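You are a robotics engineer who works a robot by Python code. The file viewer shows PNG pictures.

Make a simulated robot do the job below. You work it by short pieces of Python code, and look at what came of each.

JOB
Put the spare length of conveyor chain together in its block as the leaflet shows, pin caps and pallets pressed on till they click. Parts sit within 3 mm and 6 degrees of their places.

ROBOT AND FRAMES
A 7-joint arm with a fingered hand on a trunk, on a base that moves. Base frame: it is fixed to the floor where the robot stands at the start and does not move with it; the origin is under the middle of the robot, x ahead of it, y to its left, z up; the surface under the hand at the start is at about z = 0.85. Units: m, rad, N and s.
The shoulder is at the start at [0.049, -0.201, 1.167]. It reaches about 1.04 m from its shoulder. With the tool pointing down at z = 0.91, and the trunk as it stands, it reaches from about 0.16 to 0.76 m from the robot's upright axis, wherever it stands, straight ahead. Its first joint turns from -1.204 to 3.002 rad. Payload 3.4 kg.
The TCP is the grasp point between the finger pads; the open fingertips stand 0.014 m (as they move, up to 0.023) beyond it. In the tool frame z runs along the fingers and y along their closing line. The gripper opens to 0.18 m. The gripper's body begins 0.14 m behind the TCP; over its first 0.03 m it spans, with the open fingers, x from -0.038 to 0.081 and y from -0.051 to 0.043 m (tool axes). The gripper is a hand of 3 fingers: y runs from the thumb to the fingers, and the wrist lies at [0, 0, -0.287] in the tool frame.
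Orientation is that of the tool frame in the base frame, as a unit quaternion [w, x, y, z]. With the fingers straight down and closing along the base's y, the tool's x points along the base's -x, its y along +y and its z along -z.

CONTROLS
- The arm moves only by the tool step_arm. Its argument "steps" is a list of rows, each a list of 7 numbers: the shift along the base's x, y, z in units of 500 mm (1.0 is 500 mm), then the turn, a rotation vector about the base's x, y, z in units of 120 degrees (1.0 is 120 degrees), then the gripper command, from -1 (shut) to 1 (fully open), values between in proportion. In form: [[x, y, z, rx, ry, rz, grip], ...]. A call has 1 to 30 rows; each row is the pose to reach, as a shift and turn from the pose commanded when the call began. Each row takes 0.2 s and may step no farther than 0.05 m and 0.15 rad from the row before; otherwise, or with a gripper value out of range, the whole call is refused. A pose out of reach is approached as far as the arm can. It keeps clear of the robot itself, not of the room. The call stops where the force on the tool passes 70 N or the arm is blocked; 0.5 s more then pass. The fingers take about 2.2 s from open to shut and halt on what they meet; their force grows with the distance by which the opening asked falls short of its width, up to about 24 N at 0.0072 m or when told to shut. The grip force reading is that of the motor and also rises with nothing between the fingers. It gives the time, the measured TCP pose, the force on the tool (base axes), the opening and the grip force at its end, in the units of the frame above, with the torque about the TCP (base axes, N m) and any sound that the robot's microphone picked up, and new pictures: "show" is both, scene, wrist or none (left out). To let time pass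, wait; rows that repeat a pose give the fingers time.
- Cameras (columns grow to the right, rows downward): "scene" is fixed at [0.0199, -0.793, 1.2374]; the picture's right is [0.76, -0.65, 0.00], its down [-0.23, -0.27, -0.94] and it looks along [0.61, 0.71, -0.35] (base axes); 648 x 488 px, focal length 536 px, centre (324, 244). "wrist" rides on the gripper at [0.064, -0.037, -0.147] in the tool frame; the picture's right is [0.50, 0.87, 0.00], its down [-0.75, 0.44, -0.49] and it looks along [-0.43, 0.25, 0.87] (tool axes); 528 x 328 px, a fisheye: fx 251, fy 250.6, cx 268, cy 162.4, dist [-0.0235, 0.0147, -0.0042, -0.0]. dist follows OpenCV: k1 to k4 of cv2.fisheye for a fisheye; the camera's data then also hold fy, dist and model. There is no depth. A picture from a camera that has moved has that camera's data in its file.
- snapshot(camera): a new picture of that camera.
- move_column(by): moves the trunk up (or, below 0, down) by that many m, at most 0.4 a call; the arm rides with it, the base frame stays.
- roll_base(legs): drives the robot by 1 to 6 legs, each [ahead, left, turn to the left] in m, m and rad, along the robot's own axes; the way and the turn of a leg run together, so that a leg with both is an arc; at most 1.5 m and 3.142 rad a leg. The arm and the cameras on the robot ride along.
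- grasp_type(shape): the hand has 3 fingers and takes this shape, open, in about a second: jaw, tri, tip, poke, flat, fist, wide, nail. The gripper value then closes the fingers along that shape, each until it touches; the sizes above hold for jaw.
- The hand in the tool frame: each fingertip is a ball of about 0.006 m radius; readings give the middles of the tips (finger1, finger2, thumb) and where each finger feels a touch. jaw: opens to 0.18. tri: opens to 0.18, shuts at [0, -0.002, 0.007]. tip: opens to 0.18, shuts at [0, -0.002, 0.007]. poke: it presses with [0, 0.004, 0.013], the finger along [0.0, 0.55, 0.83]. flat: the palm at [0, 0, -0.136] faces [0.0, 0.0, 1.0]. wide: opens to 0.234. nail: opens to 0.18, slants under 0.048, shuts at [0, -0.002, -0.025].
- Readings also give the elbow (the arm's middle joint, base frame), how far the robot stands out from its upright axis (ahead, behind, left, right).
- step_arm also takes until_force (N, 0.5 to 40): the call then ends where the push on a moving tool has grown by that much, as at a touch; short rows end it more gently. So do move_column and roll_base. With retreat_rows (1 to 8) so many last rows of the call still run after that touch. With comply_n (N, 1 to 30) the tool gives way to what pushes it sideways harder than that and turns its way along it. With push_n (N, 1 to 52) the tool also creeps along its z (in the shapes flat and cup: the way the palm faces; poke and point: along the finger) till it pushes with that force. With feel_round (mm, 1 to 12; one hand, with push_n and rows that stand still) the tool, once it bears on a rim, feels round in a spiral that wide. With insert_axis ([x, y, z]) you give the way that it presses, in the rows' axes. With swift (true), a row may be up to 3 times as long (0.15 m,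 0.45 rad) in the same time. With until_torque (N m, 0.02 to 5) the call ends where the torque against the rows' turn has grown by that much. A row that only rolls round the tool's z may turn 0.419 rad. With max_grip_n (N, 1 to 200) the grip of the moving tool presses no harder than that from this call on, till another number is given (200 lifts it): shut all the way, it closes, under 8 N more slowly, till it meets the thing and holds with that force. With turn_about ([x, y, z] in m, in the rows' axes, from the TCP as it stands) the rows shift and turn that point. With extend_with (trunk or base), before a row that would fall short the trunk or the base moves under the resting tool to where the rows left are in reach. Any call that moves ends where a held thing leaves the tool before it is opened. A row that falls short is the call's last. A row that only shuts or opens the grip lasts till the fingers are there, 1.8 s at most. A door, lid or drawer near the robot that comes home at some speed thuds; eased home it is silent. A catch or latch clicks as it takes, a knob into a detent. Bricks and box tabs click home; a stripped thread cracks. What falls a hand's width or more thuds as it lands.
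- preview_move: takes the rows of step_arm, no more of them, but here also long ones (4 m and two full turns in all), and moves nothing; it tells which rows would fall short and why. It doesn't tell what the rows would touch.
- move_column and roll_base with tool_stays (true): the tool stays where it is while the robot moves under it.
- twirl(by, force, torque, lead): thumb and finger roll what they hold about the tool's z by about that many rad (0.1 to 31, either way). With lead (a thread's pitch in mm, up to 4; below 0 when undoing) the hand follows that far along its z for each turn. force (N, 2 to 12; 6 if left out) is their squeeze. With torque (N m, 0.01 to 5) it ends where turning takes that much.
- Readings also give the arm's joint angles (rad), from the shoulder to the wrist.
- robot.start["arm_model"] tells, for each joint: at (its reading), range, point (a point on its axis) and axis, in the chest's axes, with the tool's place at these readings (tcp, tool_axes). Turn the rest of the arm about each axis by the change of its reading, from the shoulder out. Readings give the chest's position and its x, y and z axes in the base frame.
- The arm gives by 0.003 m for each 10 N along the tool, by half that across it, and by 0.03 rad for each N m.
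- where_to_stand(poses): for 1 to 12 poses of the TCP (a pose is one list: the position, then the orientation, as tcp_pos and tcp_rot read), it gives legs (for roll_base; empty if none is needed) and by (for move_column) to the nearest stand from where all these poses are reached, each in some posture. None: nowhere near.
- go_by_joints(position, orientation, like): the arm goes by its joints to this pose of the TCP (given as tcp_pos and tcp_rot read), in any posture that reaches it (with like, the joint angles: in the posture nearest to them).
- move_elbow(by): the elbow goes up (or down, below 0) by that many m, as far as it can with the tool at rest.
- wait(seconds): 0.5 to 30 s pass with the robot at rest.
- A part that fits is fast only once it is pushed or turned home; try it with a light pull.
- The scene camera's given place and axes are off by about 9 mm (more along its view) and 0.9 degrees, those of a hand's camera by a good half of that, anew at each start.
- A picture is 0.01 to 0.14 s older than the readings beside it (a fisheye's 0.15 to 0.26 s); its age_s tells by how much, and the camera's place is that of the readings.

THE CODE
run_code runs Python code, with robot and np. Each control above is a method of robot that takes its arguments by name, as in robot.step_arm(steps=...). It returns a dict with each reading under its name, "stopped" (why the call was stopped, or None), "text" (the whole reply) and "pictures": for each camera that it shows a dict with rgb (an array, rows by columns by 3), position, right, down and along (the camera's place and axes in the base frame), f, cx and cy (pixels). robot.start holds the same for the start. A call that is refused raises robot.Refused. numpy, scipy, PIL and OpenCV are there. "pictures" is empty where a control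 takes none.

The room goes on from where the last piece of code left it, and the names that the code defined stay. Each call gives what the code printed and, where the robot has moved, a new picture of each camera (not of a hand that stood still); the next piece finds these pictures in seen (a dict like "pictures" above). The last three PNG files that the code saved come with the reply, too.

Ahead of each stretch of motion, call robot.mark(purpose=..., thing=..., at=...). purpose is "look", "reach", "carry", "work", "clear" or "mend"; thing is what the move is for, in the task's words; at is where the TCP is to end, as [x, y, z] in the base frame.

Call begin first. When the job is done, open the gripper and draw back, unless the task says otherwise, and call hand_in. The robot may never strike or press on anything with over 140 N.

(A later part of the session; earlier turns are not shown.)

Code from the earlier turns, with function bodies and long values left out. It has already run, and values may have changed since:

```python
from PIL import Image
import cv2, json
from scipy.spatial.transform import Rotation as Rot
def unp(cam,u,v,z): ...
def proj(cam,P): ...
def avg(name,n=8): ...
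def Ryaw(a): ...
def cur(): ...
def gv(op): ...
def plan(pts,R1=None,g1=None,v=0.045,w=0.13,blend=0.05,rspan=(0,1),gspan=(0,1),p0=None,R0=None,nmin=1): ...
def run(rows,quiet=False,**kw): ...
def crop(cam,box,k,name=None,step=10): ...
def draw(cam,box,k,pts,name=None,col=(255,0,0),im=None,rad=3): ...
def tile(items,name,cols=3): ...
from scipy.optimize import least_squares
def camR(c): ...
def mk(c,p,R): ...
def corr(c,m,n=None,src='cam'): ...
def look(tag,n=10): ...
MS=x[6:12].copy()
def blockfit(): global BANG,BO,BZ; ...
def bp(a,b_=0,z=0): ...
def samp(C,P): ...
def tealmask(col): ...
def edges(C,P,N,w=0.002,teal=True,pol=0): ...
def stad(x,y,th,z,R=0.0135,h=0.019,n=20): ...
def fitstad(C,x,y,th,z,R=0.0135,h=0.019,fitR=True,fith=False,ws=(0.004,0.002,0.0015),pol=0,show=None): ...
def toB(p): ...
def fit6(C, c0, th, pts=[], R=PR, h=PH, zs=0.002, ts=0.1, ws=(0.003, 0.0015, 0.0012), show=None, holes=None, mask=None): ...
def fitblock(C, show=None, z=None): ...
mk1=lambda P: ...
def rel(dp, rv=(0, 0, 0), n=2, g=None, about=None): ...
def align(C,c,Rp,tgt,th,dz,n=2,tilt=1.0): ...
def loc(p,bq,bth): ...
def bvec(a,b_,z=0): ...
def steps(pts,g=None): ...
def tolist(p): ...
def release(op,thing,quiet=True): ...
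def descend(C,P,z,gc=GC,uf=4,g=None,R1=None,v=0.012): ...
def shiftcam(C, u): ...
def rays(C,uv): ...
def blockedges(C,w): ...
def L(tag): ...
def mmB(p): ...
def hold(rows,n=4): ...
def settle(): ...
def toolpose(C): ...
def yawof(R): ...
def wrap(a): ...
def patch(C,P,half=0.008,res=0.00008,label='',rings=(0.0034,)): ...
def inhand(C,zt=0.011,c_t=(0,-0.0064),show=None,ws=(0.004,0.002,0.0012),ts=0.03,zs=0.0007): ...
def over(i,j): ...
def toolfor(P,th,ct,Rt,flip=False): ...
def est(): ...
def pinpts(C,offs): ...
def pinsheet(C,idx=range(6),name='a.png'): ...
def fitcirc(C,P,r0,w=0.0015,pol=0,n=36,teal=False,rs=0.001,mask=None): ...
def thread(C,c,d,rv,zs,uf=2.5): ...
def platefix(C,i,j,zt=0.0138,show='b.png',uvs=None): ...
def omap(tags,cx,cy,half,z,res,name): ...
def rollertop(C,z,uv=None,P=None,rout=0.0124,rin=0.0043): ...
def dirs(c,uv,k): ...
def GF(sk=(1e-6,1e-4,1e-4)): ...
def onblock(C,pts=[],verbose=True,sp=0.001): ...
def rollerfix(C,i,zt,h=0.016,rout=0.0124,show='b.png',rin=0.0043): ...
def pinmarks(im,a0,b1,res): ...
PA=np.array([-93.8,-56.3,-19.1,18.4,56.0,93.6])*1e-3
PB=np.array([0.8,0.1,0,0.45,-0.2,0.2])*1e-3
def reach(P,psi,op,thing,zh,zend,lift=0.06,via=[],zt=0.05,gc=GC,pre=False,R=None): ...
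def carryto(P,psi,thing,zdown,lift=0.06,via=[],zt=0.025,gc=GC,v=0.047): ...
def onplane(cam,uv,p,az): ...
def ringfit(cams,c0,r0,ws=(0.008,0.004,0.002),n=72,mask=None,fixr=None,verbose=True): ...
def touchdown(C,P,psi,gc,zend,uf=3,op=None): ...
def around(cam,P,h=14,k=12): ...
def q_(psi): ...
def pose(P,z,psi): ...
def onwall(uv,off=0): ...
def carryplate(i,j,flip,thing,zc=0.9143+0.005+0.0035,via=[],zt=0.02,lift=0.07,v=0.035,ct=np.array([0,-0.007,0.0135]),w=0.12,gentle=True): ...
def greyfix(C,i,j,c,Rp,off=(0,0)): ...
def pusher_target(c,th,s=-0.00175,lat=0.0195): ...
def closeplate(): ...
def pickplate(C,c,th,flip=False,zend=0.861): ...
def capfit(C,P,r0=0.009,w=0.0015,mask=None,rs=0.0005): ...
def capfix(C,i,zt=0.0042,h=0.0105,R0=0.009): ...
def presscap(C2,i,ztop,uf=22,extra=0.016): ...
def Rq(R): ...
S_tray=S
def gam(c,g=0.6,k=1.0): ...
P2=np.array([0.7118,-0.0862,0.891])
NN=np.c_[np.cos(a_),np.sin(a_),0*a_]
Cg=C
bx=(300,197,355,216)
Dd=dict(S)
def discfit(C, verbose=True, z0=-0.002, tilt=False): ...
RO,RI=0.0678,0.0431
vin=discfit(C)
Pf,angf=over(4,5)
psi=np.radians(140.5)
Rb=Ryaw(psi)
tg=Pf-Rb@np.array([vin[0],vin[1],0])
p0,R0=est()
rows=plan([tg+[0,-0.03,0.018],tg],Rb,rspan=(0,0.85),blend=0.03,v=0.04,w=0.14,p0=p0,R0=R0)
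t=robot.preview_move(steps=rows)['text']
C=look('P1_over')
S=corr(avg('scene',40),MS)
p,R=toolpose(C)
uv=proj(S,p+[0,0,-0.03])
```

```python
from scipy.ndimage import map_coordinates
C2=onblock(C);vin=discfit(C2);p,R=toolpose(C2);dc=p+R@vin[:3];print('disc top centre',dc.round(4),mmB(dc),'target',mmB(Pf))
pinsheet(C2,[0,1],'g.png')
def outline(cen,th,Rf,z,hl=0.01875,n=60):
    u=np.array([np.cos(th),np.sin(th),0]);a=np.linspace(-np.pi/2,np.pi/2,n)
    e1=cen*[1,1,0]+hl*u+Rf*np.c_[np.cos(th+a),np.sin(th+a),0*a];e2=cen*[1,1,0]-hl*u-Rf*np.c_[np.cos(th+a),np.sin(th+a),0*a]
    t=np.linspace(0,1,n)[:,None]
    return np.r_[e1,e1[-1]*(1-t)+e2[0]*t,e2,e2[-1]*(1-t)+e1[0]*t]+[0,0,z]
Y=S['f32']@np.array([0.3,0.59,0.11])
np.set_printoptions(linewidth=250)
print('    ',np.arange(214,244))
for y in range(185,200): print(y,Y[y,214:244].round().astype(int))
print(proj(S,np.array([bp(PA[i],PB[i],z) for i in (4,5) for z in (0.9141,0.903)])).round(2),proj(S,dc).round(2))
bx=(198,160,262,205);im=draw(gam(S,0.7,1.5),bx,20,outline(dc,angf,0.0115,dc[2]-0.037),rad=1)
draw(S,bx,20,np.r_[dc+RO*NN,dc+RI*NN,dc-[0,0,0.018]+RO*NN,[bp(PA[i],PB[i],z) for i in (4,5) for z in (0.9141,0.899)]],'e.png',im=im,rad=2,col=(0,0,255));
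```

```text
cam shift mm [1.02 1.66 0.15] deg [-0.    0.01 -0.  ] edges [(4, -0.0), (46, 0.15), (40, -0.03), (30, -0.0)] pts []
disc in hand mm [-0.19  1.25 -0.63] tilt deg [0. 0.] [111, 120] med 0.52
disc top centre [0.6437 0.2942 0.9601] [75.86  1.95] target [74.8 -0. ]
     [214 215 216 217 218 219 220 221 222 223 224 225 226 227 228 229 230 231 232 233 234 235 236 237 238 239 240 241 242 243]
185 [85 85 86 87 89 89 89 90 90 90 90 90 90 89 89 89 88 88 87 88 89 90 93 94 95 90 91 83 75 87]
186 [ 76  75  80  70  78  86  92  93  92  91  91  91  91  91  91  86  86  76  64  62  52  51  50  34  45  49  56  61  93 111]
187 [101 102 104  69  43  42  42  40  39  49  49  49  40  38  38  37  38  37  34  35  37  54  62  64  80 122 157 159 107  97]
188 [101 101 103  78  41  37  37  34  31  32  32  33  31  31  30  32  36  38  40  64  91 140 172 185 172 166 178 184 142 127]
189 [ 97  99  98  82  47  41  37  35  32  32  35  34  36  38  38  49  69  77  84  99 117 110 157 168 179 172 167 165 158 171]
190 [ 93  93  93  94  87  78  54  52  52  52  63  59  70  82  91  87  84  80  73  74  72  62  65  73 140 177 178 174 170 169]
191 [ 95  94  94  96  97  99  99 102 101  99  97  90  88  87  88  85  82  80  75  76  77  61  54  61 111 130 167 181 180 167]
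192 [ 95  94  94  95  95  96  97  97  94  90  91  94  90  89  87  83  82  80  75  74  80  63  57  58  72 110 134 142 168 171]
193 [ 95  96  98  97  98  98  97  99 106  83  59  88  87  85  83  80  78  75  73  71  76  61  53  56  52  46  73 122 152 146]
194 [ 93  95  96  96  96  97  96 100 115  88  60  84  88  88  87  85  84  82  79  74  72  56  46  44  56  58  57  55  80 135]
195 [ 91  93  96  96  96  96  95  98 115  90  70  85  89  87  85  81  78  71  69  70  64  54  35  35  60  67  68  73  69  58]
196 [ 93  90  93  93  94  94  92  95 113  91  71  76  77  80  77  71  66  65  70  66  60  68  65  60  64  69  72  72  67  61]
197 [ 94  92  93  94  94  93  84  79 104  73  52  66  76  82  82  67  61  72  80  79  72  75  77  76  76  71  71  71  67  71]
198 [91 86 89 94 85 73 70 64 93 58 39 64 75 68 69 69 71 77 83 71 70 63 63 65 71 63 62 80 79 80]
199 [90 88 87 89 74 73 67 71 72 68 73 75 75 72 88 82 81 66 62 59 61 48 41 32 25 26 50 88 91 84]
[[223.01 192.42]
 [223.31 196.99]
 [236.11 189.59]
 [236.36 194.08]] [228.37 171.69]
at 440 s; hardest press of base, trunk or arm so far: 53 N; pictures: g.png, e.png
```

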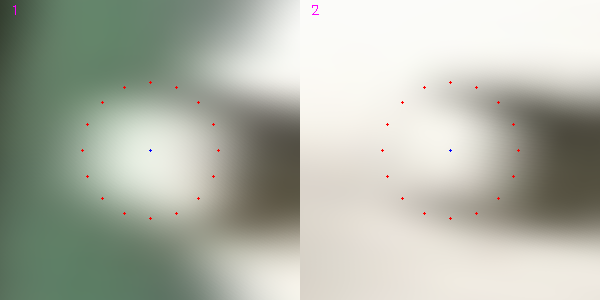

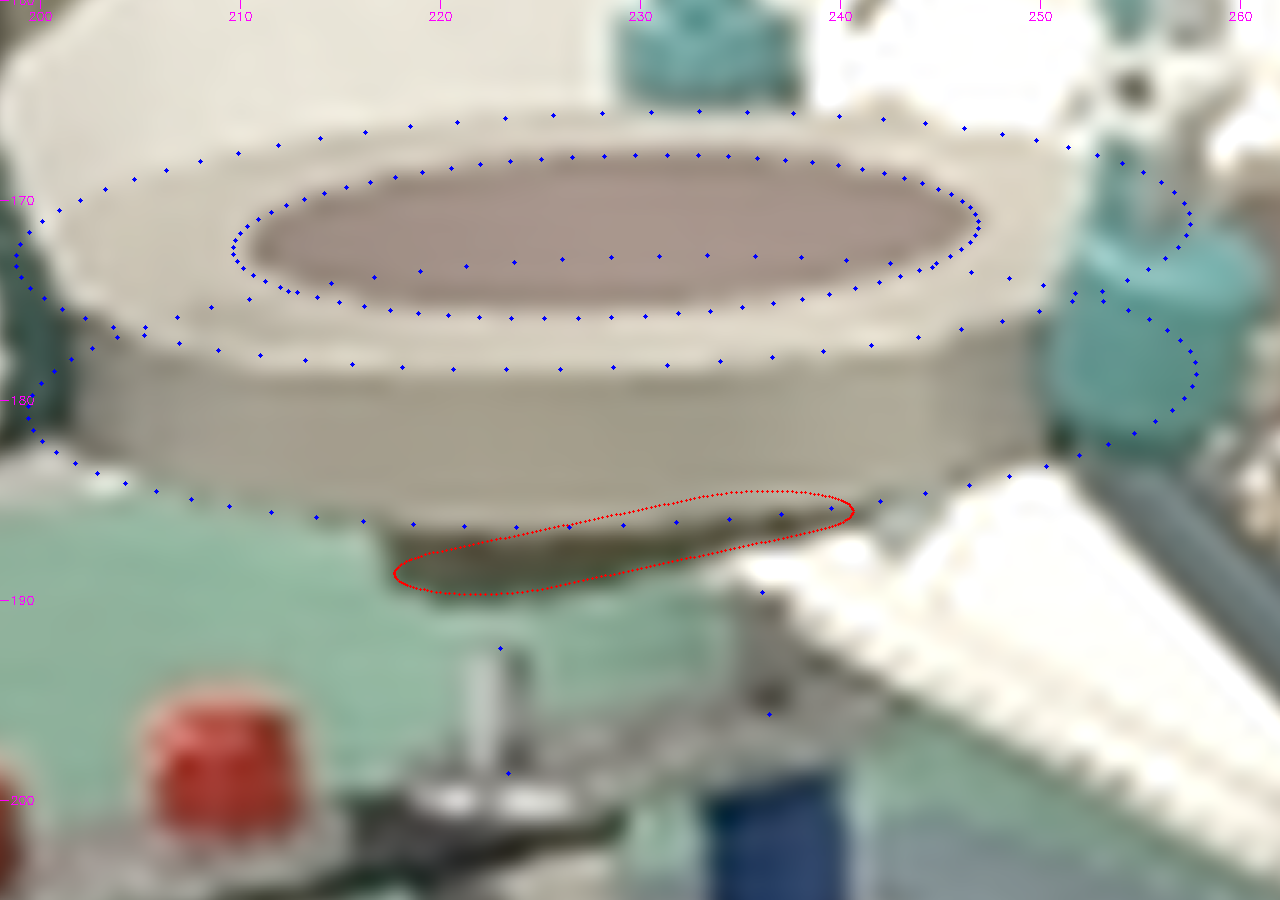

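```python
Eo=np.array([(219,189.72),(220,190.16),(221,190.12),(222,190.12),(223,190.13),(224,189.9),(225,190.02),(226,189.78),(227,189.5),(228,189.27),(229,189.1),(230,188.63),(231,188.5),(233,188.3),(234,188.15),(235,187.7),(236,187.42),(237,187.32),(238,187.29),(239,187.02),(217.35,187.5),(217.35,188.3)])
def footfit(S,dc,Eo,th0,Rf0=None,off=(0,0)):
    def res(u):
        o_=np.r_[proj(S,outline(dc,u[0],u[1],u[2])),proj(S,outline(dc,u[0],u[1],u[2]+0.012))]+off
        h=cv2.convexHull((o_*100).astype(np.float32))
        r_=np.array([cv2.pointPolygonTest(h,(float(x*100),float(y*100)),True)/100 for x,y in Eo])/0.12
        return np.r_[r_,0 if Rf0 is None else (u[1]-Rf0)/0.0002]
    o=least_squares(res,[th0,0.012,dc[2]-0.037],diff_step=None,x_scale=[0.03,0.001,0.001],jac=lambda u:np.stack([(res(u+e)-res(u-e))/(2*e.sum()) for e in np.diag([0.005,1e-4,1e-4])],1))
    sd=np.sqrt(np.diag(np.linalg.inv(o.jac.T@o.jac)))
    print('theta %.1f +-%.1f  Rf %.1f +-%.1f  below top %.1f  rms %.2f px'%(np.degrees(o.x[0]),np.degrees(sd[0]),o.x[1]*1e3,sd[1]*1e3,(dc[2]-o.x[2])*1e3,np.sqrt(np.mean(o.fun**2))*0.12))
    return o.x
for ox in (0,0.3): footfit(S,dc,Eo,angf,off=(ox,0))
```

```text
theta 4.5 +-1.1  Rf 12.1 +-0.3  below top 37.9  rms 0.10 px
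theta 5.0 +-1.1  Rf 12.9 +-0.3  below top 37.5  rms 0.10 px
at 440 s; hardest press of base, trunk or arm so far: 53 N; pictures: none, as the robot has not moved
```

```python
d=Pf-dc;d[2]=-0.0055
r=run(hold(rel(d,n=2),3))
C=look('P1_over2');C2=onblock(C);vin=discfit(C2);p,R=toolpose(C2);dc=p+R@vin[:3];print('disc top centre',dc.round(4),mmB(dc),'target',mmB(Pf))
pinsheet(C2,[0,1],'g.png')
S=corr(avg('scene',30),MS)
bx=(198,160,262,205);im=draw(gam(S,0.7,1.5),bx,20,outline(dc,angf,0.0123,dc[2]-0.0377),'e.png',rad=1)
```

```text
{'time': 441.1, 'stopped': None, 'tcp_pos': [0.642, 0.2923, 0.9519], 'tcp_rot': [0.0, 0.94, -0.34, 0.001], 'ft_force': [0.3, 0.0, -3.2], 'ft_torque': [0.0, -0.01, 0.0], 'opening': 0.1248, 'finger_force': 19.9}
   mean force: [-0.04, -0.23, -2.29]
   fingertips: [[0.0608, 0.0363, 0.0066], [-0.0606, 0.0359, 0.0065], [0.0001, -0.069, 0.0081]]
   touch: [[0.0576, 0.0341, 0.0068], [-0.0577, 0.0337, 0.0083], [-0.0001, -0.0659, 0.007]]
   joint angles: [2.161, -0.271, -1.541, 0.808, -1.299, 1.744, 0.23]
   joints allow a turn about the tool's z of: [2.793, -3.142]
   hardest press of base, trunk or arm so far: 53 N
   stops so far: 1
cam shift mm [-0.62  0.68  0.08] deg [-0.01  0.01  0.01] edges [(6, 0.28), (47, 0.13), (40, -0.02), (28, 0.01)] pts []
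disc in hand mm [-0.2   1.25 -0.62] tilt deg [0. 0.] [110, 120] med 0.51
disc top centre [0.6418 0.2912 0.9552] [73.78 -0.95] target [74.8 -0. ]
at 441 s; hardest press of base, trunk or arm so far: 53 N; pictures: scene, wrist, g.png, e.png
```

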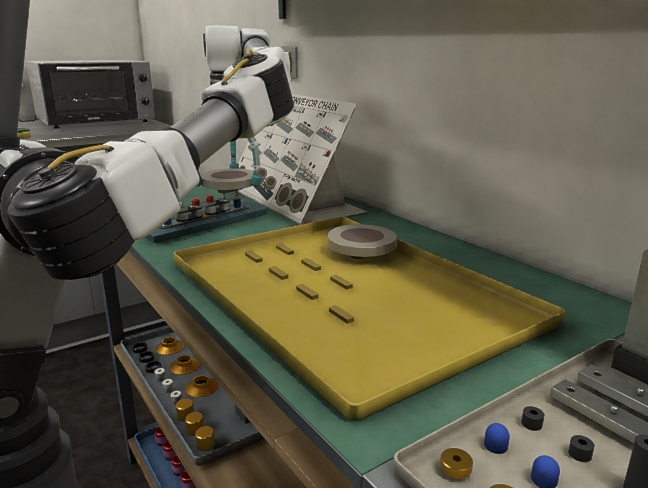

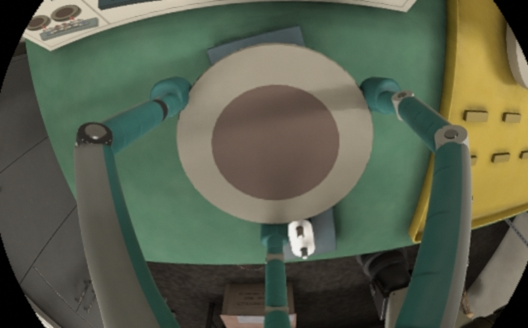

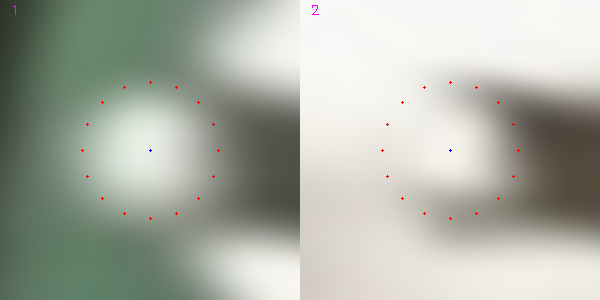

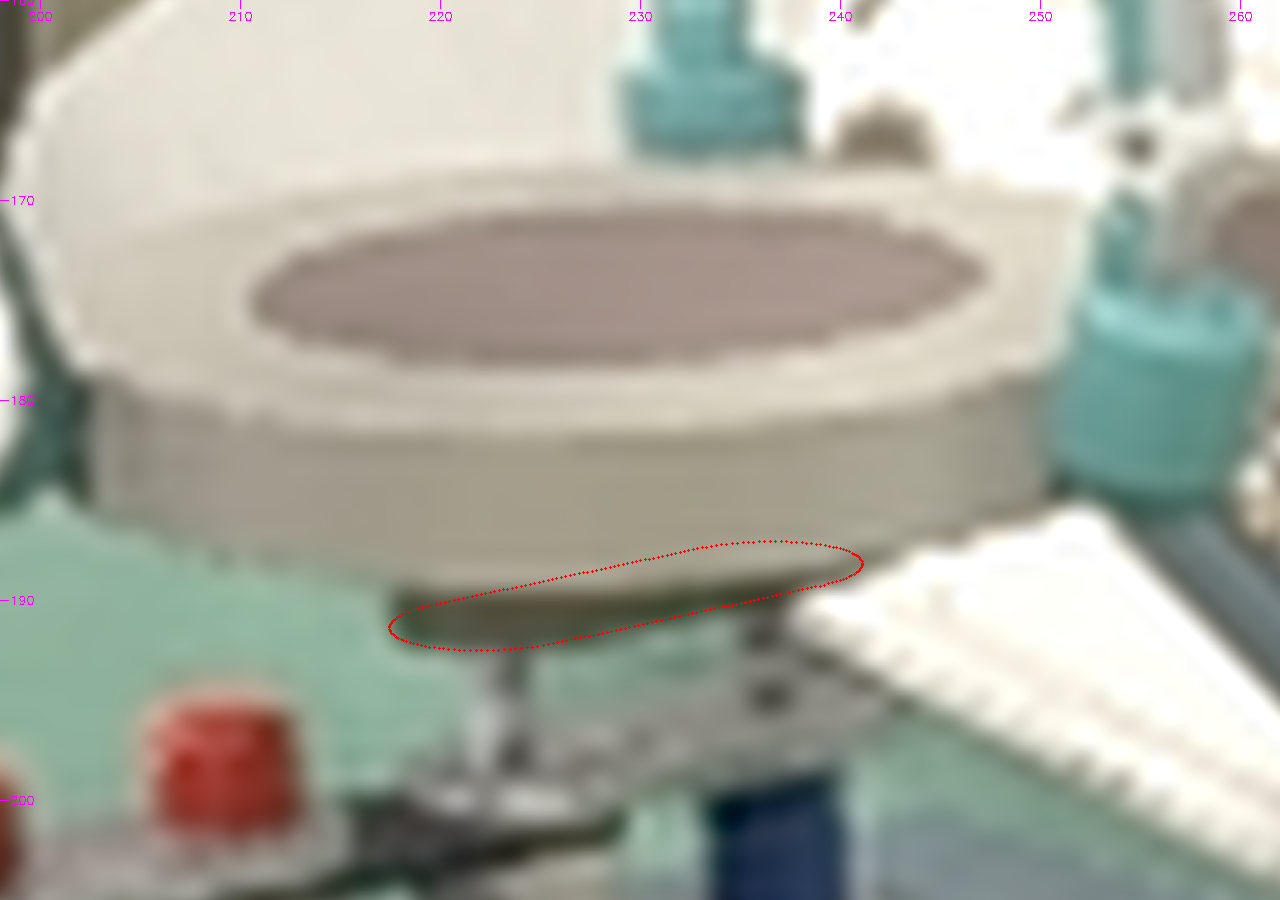

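```python
d=(Pf-dc)*0.85
r=thread(C2,dc,d,np.zeros(3),[0.6,1.6,3,4.4,6,8,10,12,14,15.5,17,18.3,19.5,20.7,22],uf=4)
C=look('P1_on');C2=onblock(C);vin=discfit(C2,tilt=True);p,R=toolpose(C2);dc=p+R@vin[:3];print('disc top centre',dc.round(4),mmB(dc),'target',mmB(Pf))
S=corr(avg('scene',30),MS)
bx=(198,165,262,210);im=draw(gam(S,0.7,1.5),bx,20,outline(dc,angf,0.0123,dc[2]-0.0377),'e.png',rad=1)
```

```text
{'time': 444.3, 'stopped': "stopped in row 13: the force on the tool changed by as much as was asked; the commanded pose now lies on the row's line, as far along as the tool got", 'tcp_pos': [0.6432, 0.2908, 0.9376], 'tcp_rot': [0.0, 0.94, -0.34, 0.0], 'ft_force': [0.8, 1.2, -1.2], 'ft_torque': [0.0, 0.06, 0.0], 'opening': 0.1247, 'finger_force': 19.5}
   fingertips: [[0.0608, 0.0363, 0.0066], [-0.0606, 0.0359, 0.0065], [0.0001, -0.069, 0.0081]]
   touch: [[0.0577, 0.0339, 0.0065], [-0.0581, 0.0337, 0.0076], [-0.0007, -0.0651, 0.0071]]
   joint angles: [2.138, -0.265, -1.552, 0.831, -1.307, 1.723, 0.241]
   joints allow a turn about the tool's z of: [2.793, -3.142]
   hardest press of base, trunk or arm so far: 53 N
   stops so far: 1
   stopped in row 13: the force on the tool changed by as much as was asked; the commanded pose now lies on the row's line, as far along as the tool got
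cam shift mm [-0.54  0.55 -0.25] deg [-0.02 -0.    0.  ] edges [(5, 0.04), (55, 0.07), (40, -0.0), (15, 0.34)] pts []
disc in hand mm [-0.37  0.74 -1.04] tilt deg [0.19 0.34] [110, 120] med 0.39
disc top centre [0.6423 0.2918 0.9392] [74.33 -0.38] target [74.8 -0. ]
at 444 s; hardest press of base, trunk or arm so far: 53 N; pictures: scene, wrist, e.png
```

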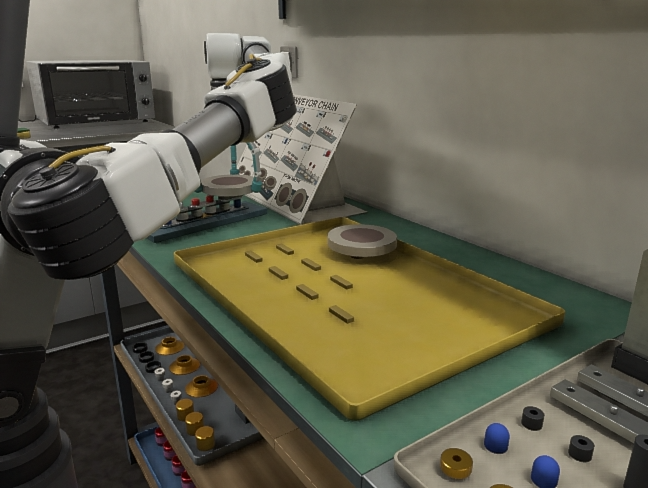

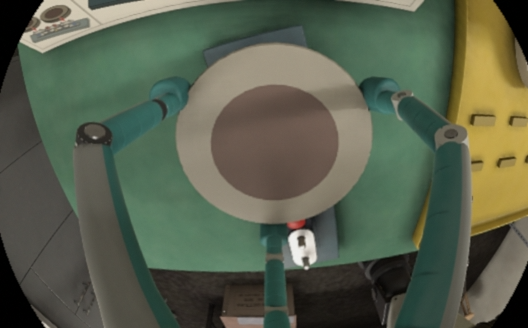

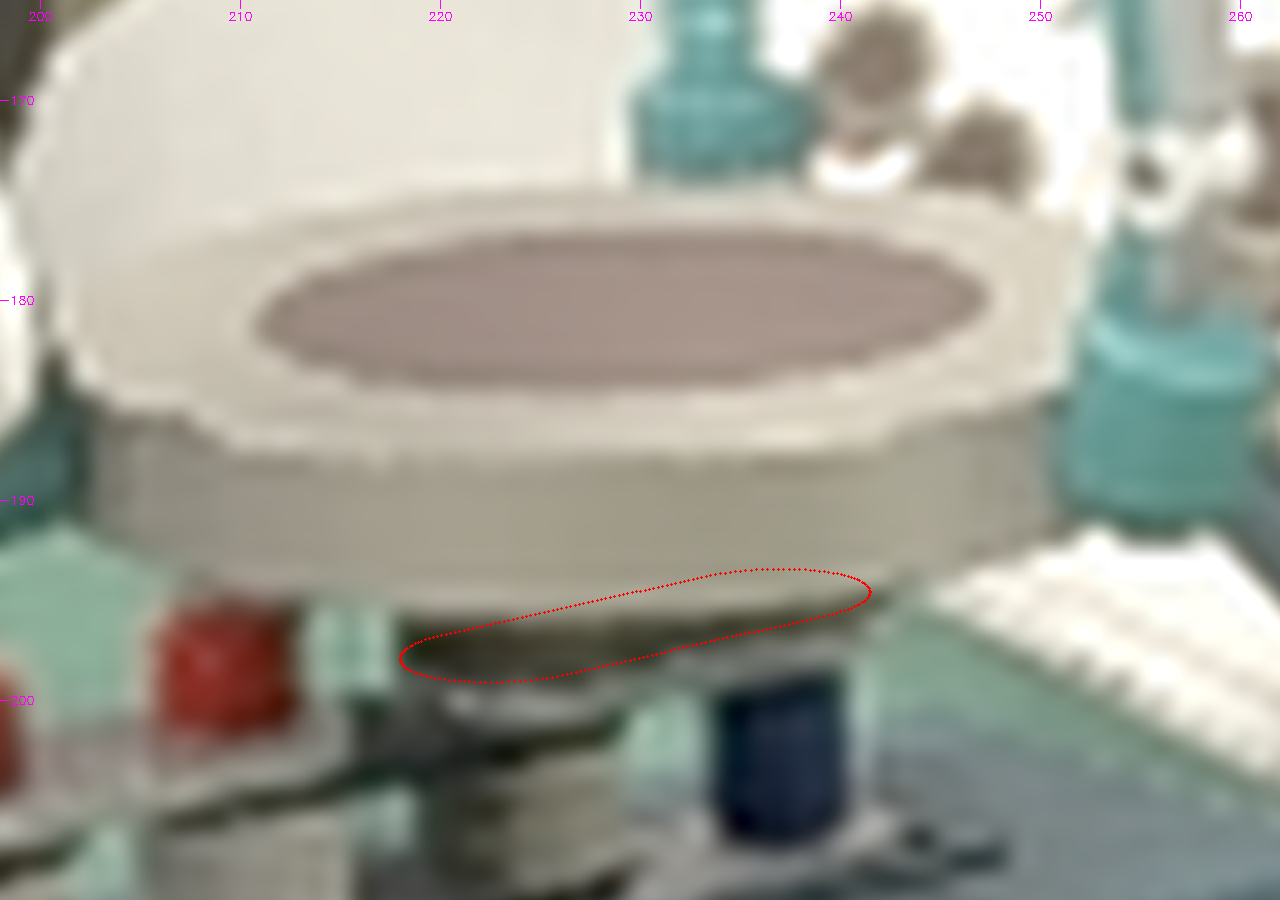

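```python
p0,_=cur()
robot.mark(purpose='work',thing='pallet',at=tolist(p0-[0,0,0.003]))
r=run([[0,0,float(-z)/0.5,0,0,0,-1] for z in np.arange(0.0013,0.0135,0.0013)],until_force=22,max_grip_n=200)
C=look('P1_press');C2=onblock(C);vin=discfit(C2,tilt=True);p,R=toolpose(C2);dc=p+R@vin[:3];print('disc top centre',dc.round(4),mmB(dc),'target',mmB(Pf))
S=corr(avg('scene',30),MS)
bx=(198,165,262,210);im=draw(gam(S,0.7,1.5),bx,20,outline(dc,angf,0.0123,dc[2]-0.0377),'e.png',rad=1)
```

```text
{'time': 447.2, 'stopped': "stopped in row 10: the force on the tool changed by as much as was asked; the commanded pose now lies on the row's line, as far along as the tool got", 'tcp_pos': [0.6426, 0.2922, 0.9354], 'tcp_rot': [-0.001, 0.94, -0.34, 0.0], 'ft_force': [-1.2, 1.5, 3.2], 'ft_torque': [0.05, 0.04, 0.04], 'opening': 0.1237, 'finger_force': 24.2}
   fingertips: [[0.0603, 0.0366, 0.0071], [-0.0606, 0.0359, 0.0065], [0.0001, -0.0693, 0.0061]]
   touch: [[0.058, 0.0352, 0.0078], [-0.0581, 0.0342, 0.0069], [0.0001, -0.0663, 0.0062]]
   joint angles: [2.135, -0.264, -1.552, 0.829, -1.309, 1.721, 0.236]
   joints allow a turn about the tool's z of: [2.793, -3.142]
   heard: snap
   hardest press of base, trunk or arm so far: 53 N
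   stops so far: 1
   stopped in row 10: the force on the tool changed by as much as was asked; the commanded pose now lies on the row's line, as far along as the tool got
cam shift mm [-1.17  0.21 -0.17] deg [0.05 0.   0.01] edges [(6, 0.01), (55, 0.17), (40, -0.02), (0, 0)] pts []
disc in hand mm [-0.46  1.07 -1.58] tilt deg [0.23 0.26] [109, 120] med 0.39
disc top centre [0.6422 0.2917 0.9382] [74.2  -0.49] target [74.8 -0. ]
at 447 s; hardest press of base, trunk or arm so far: 53 N; pictures: scene, wrist, e.png
```

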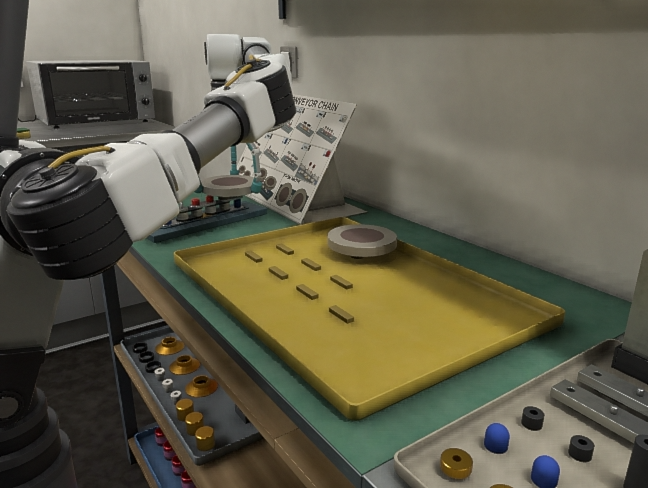

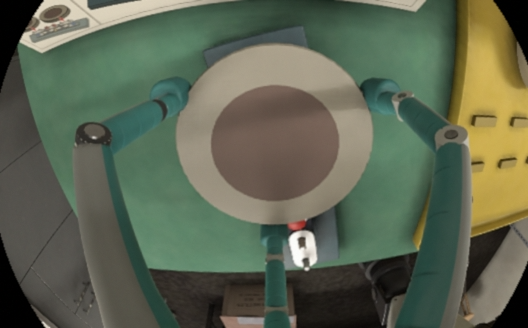

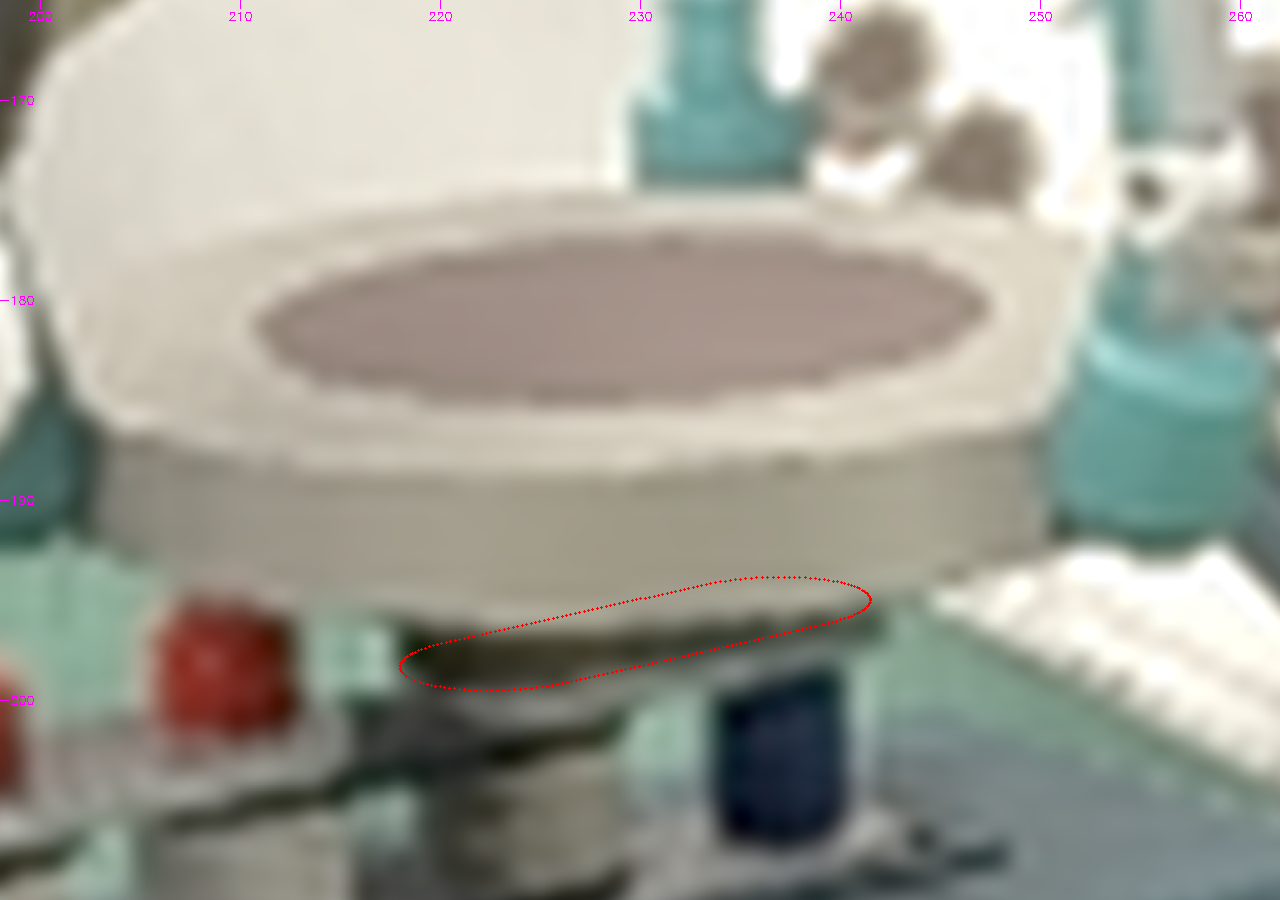

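```python
Sp=S
r=run(hold([[0,0,0.002/0.5,0,0,0,-1],[0,0,0.0042/0.5,0,0,0,-1]],5))
S=corr(avg('scene',30),MS)
tile([(gam(Sp,0.7,1.5),(198,175,262,215),11),(gam(S,0.7,1.5),(198,175,262,215),11)],'e.png',2)
```

```text
{'time': 448.6, 'stopped': None, 'tcp_pos': [0.6439, 0.291, 0.9363], 'tcp_rot': [-0.001, 0.94, -0.34, 0.0], 'ft_force': [-2.3, 0.2, -6.6], 'ft_torque': [0.11, 0.04, 0.02], 'opening': 0.1238, 'finger_force': 24.0}
   mean force: [-1.34, 1.51, -5.88]
   fingertips: [[0.0603, 0.0366, 0.0071], [-0.0606, 0.0359, 0.0065], [0.0001, -0.0693, 0.0061]]
   touch: [[0.0565, 0.0348, 0.0072], [-0.0587, 0.0334, 0.0071], [-0.0002, -0.0663, 0.0068]]
   joint angles: [2.138, -0.262, -1.55, 0.834, -1.309, 1.721, 0.239]
   joints allow a turn about the tool's z of: [2.793, -3.142]
   hardest press of base, trunk or arm so far: 53 N
   stops so far: 1
at 449 s; hardest press of base, trunk or arm so far: 53 N; pictures: scene, wrist, e.png
```

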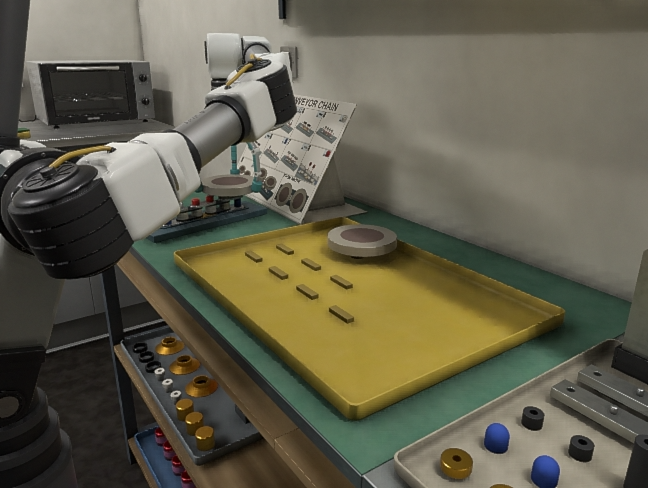

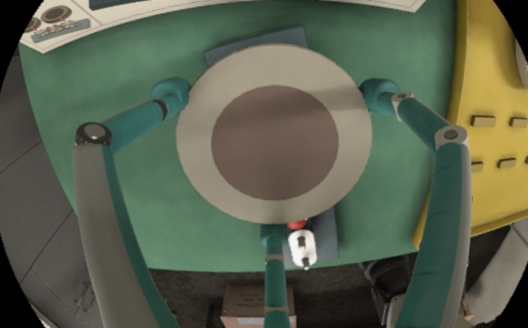

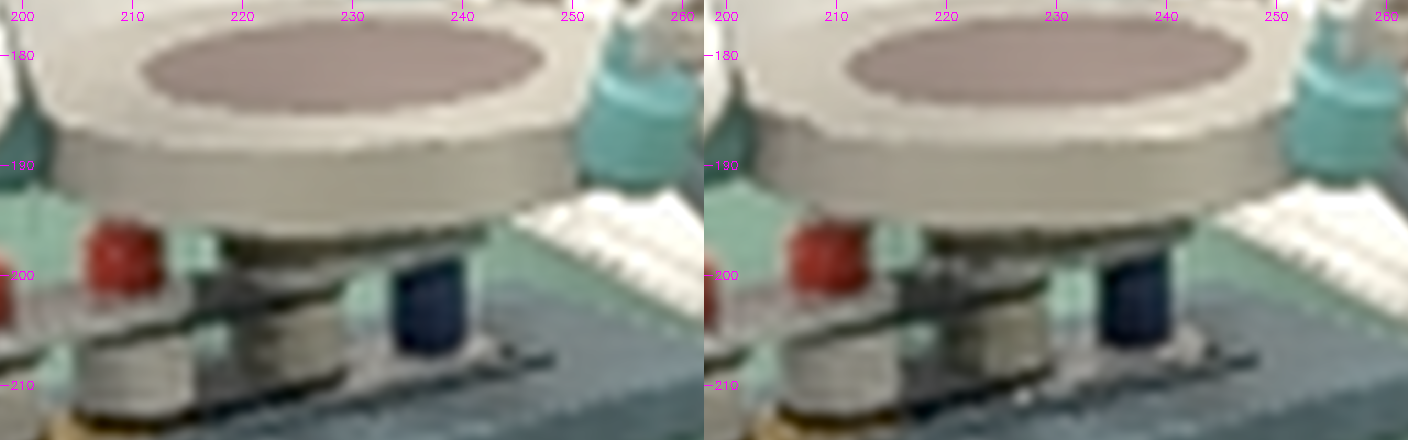

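```python
Y=S_tray['f32']@np.array([0.3,0.59,0.11])
print('    ',np.arange(346,368))
for y in range(253,262): print(y,Y[y,346:368].round().astype(int))
o_=fitcirc(dict(S_tray),P2,RI,w=0.003,n=72,rs=0.01) if False else None
bx=(325,220,400,265)
im=draw(gam(S_tray,0.7,1.6),bx,16,np.r_[P2+RO*NN,P2+RI*NN,P2-[0,0,0.018]+RO*NN],rad=2,col=(0,0,255))
for th,col in ((10,(255,0,0)),(30,(0,255,0))):
    draw(S_tray,bx,16,outline(P2,np.radians(th),0.0123,P2[2]-0.0377),'e.png',im=im,rad=1,col=col)
```

```text
[346 347 348 349 350 351 352 353 354 355 356 357 358 359 360 361 362 363 364 365 366 367]
253 [92 91 92 93 92 93 94 94 94 94 94 94 95 94 95 95 96 96 96 96 95 95]
254 [93 94 94 94 93 94 96 95 95 94 94 94 95 95 95 95 96 95 95 95 94 96]
255 [ 47  57  57  64  79  89 101 102 100  99  98  97  98  98  97  97  97  96  97  96  95  96]
256 [43 43 41 42 38 27 30 33 47 49 62 53 56 71 72 72 83 89 88 88 87 80]
257 [47 45 45 46 45 24 11 11 10 10 15 11 12 19 18 18 24 30 36 38 37 36]
258 [47 46 45 46 47 48 44 41 23 20 13 12 14 19 18 23 28 36 34 34 34 35]
259 [45 44 44 45 47 49 49 48 47 47 47 46 47 45 43 42 38 39 37 37 37 37]
260 [52 49 45 44 45 48 48 48 49 46 45 45 45 44 43 42 40 39 37 38 37 38]
261 [54 53 52 49 47 49 47 47 49 47 45 44 43 42 42 41 39 38 36 36 36 37]
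at 449 s; hardest press of base, trunk or arm so far: 53 N; pictures: e.png
```

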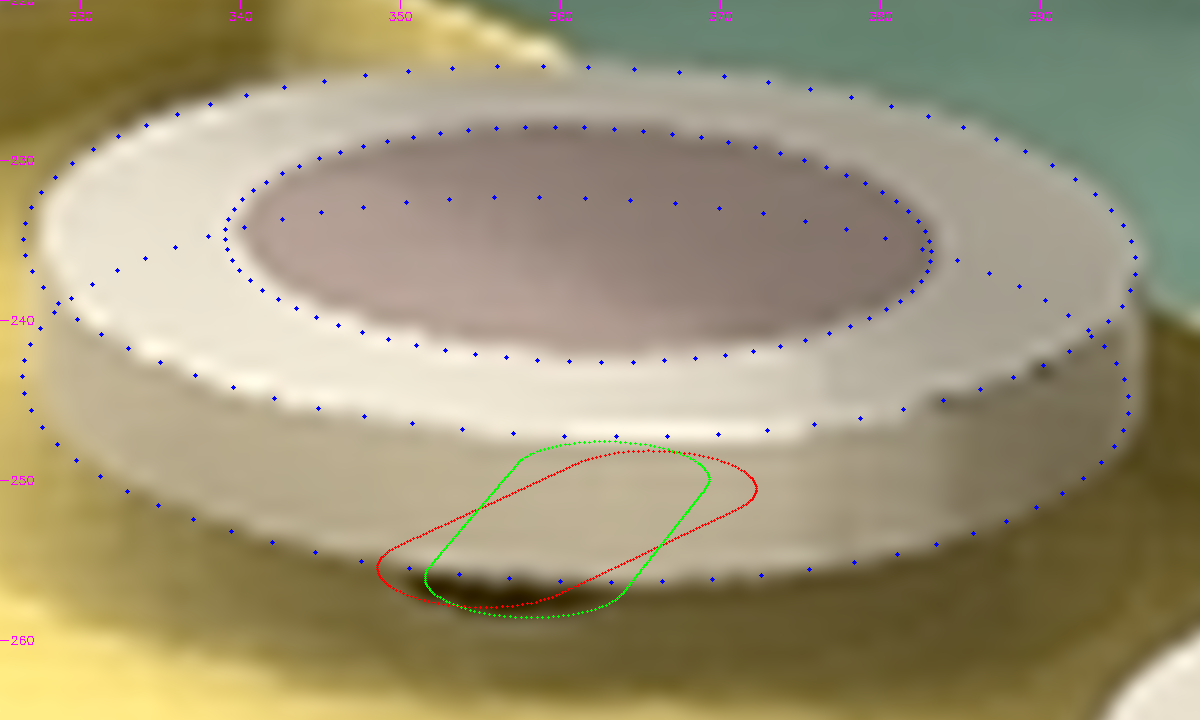

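```python
Eo2=np.array([(350.9,256.3),(352,257.5),(353,257.65),(354,258.2),(355,258.3),(356,258.45),(357,258.5),(358,258.45),(359,258.3),(360,258.3),(361,258.1),(362,257.7),(363,257.0)])
u=footfit(S_tray,P2,Eo2,np.radians(17),Rf0=0.0125,off=(0.8,0))
Cm=L('P1_mid');print('tray corner',unp(Cm,128,88,0.874).round(3),unp(Cm,318,268,0.874).round(3))
p0,_=cur();robot.mark(purpose='clear',thing='pallet',at=tolist(p0+[0,0,0.04]))
g=gv(0.156);z=-0.0036/0.5
r=run([[0,0,z/2,0,0,0,-1],[0,0,z,0,0,0,-1],[0,0,z,0,0,0,-1],[0,0,z,0,0,0,g],[0,0,z,0,0,0,g]])
C=look('P1_free');C2=onblock(C);vin=discfit(C2,tilt=True);p,R=toolpose(C2);FAR=p+R@vin[:3];print('far pallet',FAR.round(4),mmB(FAR))
S=corr(avg('scene',30),MS)
tile([(gam(Sp,0.7,1.5),(198,175,262,215),11),(gam(S,0.7,1.5),(198,175,262,215),11)],'e.png',2)
```

```text
theta 20.0 +-0.6  Rf 12.4 +-0.2  below top 38.0  rms 0.08 px
tray corner [0.798 0.06  0.874] [0.403 0.102 0.874]
{'time': 450.7, 'stopped': None, 'tcp_pos': [0.6423, 0.2918, 0.934], 'tcp_rot': [-0.001, 0.94, -0.341, 0.001], 'ft_force': [0.0, 0.2, 0.0], 'ft_torque': [0.0, -0.01, 0.02], 'opening': 0.1565, 'finger_force': 0.2}
   mean force: [0.32, 0.64, 0.25]
   fingertips: [[0.0731, 0.0414, 0.0071], [-0.0733, 0.0433, 0.007], [-0.0004, -0.0846, 0.0065]]
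   joint angles: [2.135, -0.262, -1.553, 0.836, -1.311, 1.719, 0.243]
   joints allow a turn about the tool's z of: [2.793, -3.142]
   hardest press of base, trunk or arm so far: 53 N
   stops so far: 1
cam shift mm [ 0.27  0.86 -0.13] deg [ 0.05 -0.01 -0.01] edges [(9, -0.38), (55, 0.0), (40, -0.0), (8, 0.24)] pts []
disc in hand mm [-0.32 -0.07 -2.17] tilt deg [0.1  0.14] [119, 120] med 0.46
far pallet [0.6431 0.2919 0.9376] [75.07 -0.3 ]
at 451 s; hardest press of base, trunk or arm so far: 53 N; pictures: scene, wrist, e.png
```

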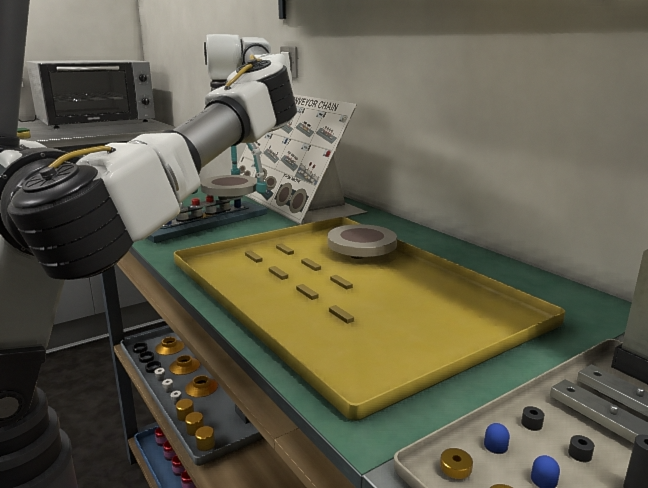

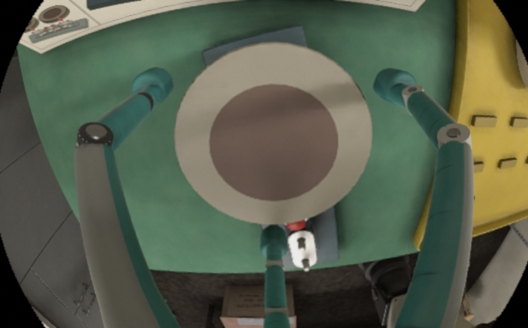

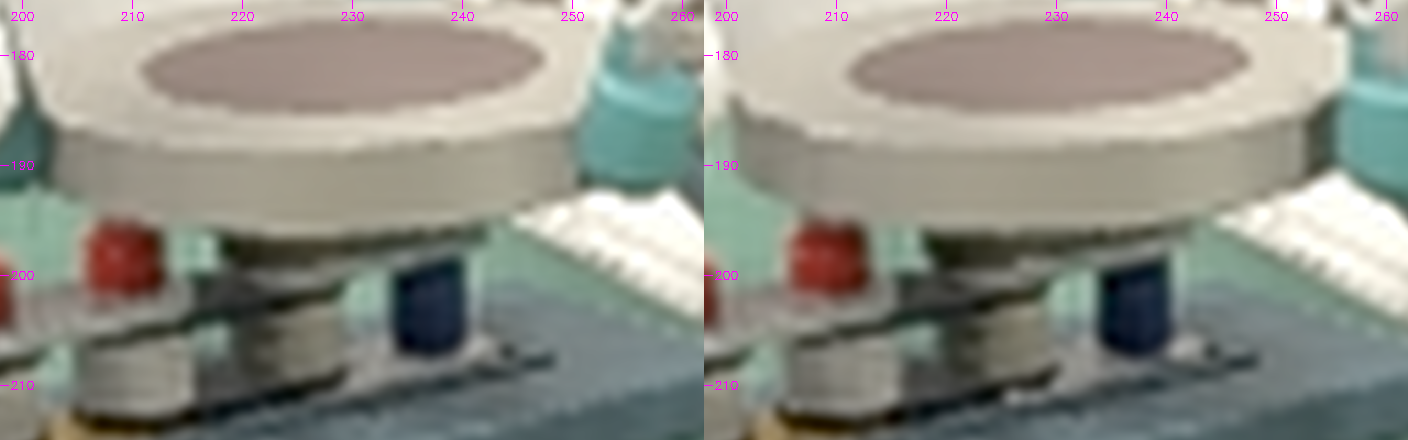

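```python
r=reach(P2,np.radians(36),0.158,'pallet',0.917,0.889,lift=0.04,via=[np.array([0.632,0.07,0.968])],zt=0.025,gc=np.zeros(3))
C=look('P2_pre');S=corr(avg('scene',20),MS)
o=fitcirc(C,P2,0.0678,w=0.003,n=90,rs=0.01);o2=fitcirc(C,P2,0.0431,w=0.003,n=90,rs=0.01);print(o,o2)
p,R=toolpose(C);print(p)
Image.fromarray(crop(C,(0,0,528,328),2.4,step=50)).save('f.png')
```

```text
17 every row is in reach
{'time': 455.7, 'stopped': None, 'tcp_pos': [0.7116, -0.0862, 0.9163], 'tcp_rot': [-0.001, -0.311, 0.951, 0.005], 'ft_force': [-0.1, -0.3, -0.6], 'ft_torque': [-0.01, -0.02, 0.02], 'opening': 0.1579, 'finger_force': 0.1}
   mean force: [-0.06, 0.03, -0.29]
   fingertips: [[0.0731, 0.0414, 0.0071], [-0.074, 0.0432, 0.0073], [0.0004, -0.0867, 0.007]]
   joint angles: [2.136, 0.595, -1.672, 1.396, -1.325, 1.691, 1.737]
   joints allow a turn about the tool's z of: [1.222, -4.712]
   hardest press of base, trunk or arm so far: 53 N
   stops so far: 1
(array([ 0.7125, -0.086 ,  0.891 ]), np.float64(0.06765011633987392), 90, np.float64(0.19416684984231714)) (array([ 0.7125, -0.0859,  0.891 ]), np.float64(0.04309777166650371), 90, np.float64(0.0784878225782576))
[ 0.713  -0.0852  0.9172]
at 456 s; hardest press of base, trunk or arm so far: 53 N; pictures: scene, wrist, f.png
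```

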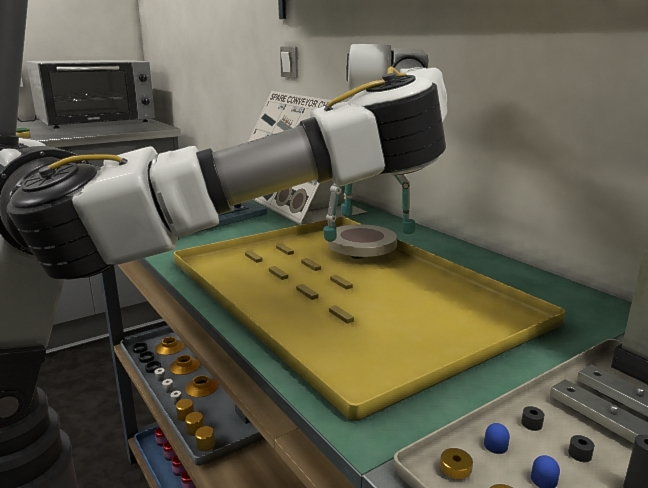

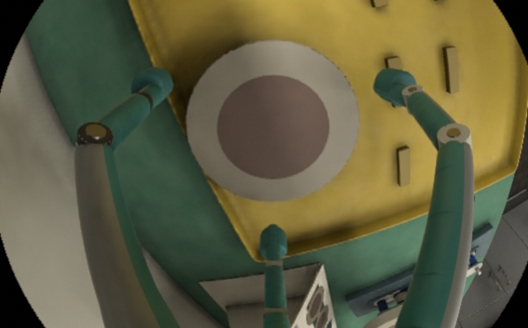

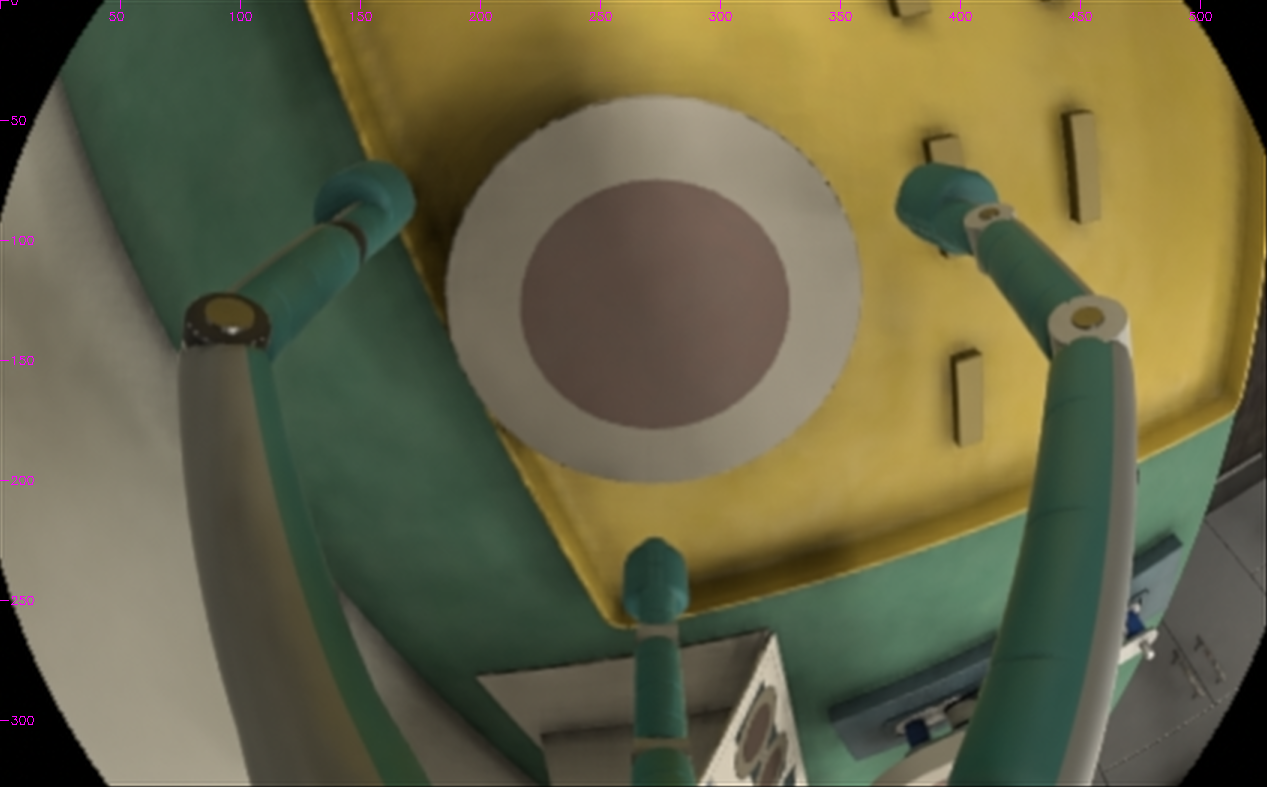

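```python
A_=unp(C,163,90,0.874);B_=unp(C,226,213,0.874);th=p+R@np.array([0,-0.082,0.007]);n_=np.cross(B_-A_,[0,0,1]);n_/=np.linalg.norm(n_)
gap=abs((th-A_)@n_);print('thumb to rim',gap)
if gap>0.012:
    d=o[0]-p;d[2]=0
    rv=Rot.from_matrix(Ryaw(np.radians(36))@cur()[1].T).as_rotvec()*0.7;print(np.degrees(rv))
    dz=0.8905-(p[2]+cur()[0][2])/2
    rows=[tolist(np.r_[d[0]/0.5,d[1]/0.5,dz*f/0.5,rv/(2*np.pi/3),gv(op)]) for f,op in ((0.2,0.158),(0.5,0.155),(0.8,0.152),(1,0.149))]
    r=run(rows,until_force=5)
    if not r['stopped']:
        r=run([[0,0,0,0,0,0,-1]]*4,max_grip_n=20)
    C=look('P2_grip');S=corr(avg('scene',30),MS);vin=discfit(C);discfit(C,tilt=True)
    Image.fromarray(crop(gam(S,0.7,1.6),(318,215,412,270),13)).save('e.png')
```

```text
thumb to rim 0.020356194221255793
[-0.3565 -0.2001 -0.1526]
{'time': 457.4, 'stopped': None, 'tcp_pos': [0.7117, -0.0856, 0.8899], 'tcp_rot': [-0.001, -0.311, 0.95, 0.0], 'ft_force': [-0.7, -0.5, 0.0], 'ft_torque': [-0.04, 0.01, -0.01], 'opening': 0.1492, 'finger_force': 0.0}
   fingertips: [[0.0699, 0.0401, 0.0069], [-0.0708, 0.039, 0.0073], [-0.0005, -0.0801, 0.0065]]
   joint angles: [2.142, 0.607, -1.721, 1.435, -1.326, 1.635, 1.751]
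   joints allow a turn about the tool's z of: [1.222, -4.712]
   hardest press of base, trunk or arm so far: 53 N
   stops so far: 1
{'time': 459.4, 'stopped': None, 'tcp_pos': [0.7118, -0.0859, 0.8897], 'tcp_rot': [-0.001, -0.311, 0.95, 0.001], 'ft_force': [0.7, -0.3, 0.2], 'ft_torque': [0.03, 0.03, -0.02], 'opening': 0.1258, 'finger_force': 19.6}
   mean force: [0.38, -0.09, 0.0]
   fingertips: [[0.0611, 0.0358, 0.0068], [-0.0604, 0.0346, 0.0074], [-0.0004, -0.0704, 0.0069]]
   touch: [[0.0575, 0.0339, 0.0071], [-0.0566, 0.0346, 0.0065], [0.0001, -0.067, 0.0065]]
   joint angles: [2.142, 0.607, -1.721, 1.435, -1.325, 1.637, 1.751]
   joints allow a turn about the tool's z of: [1.222, -4.712]
   hardest press of base, trunk or arm so far: 53 N
   stops so far: 1
disc in hand mm [ 0.4   0.69 -0.78] tilt deg [0. 0.] [107, 120] med 0.54
disc in hand mm [ 0.46  0.73 -1.11] tilt deg [0.5  0.29] [105, 120] med 0.5
at 459 s; hardest press of base, trunk or arm so far: 53 N; pictures: scene, wrist, e.png
```

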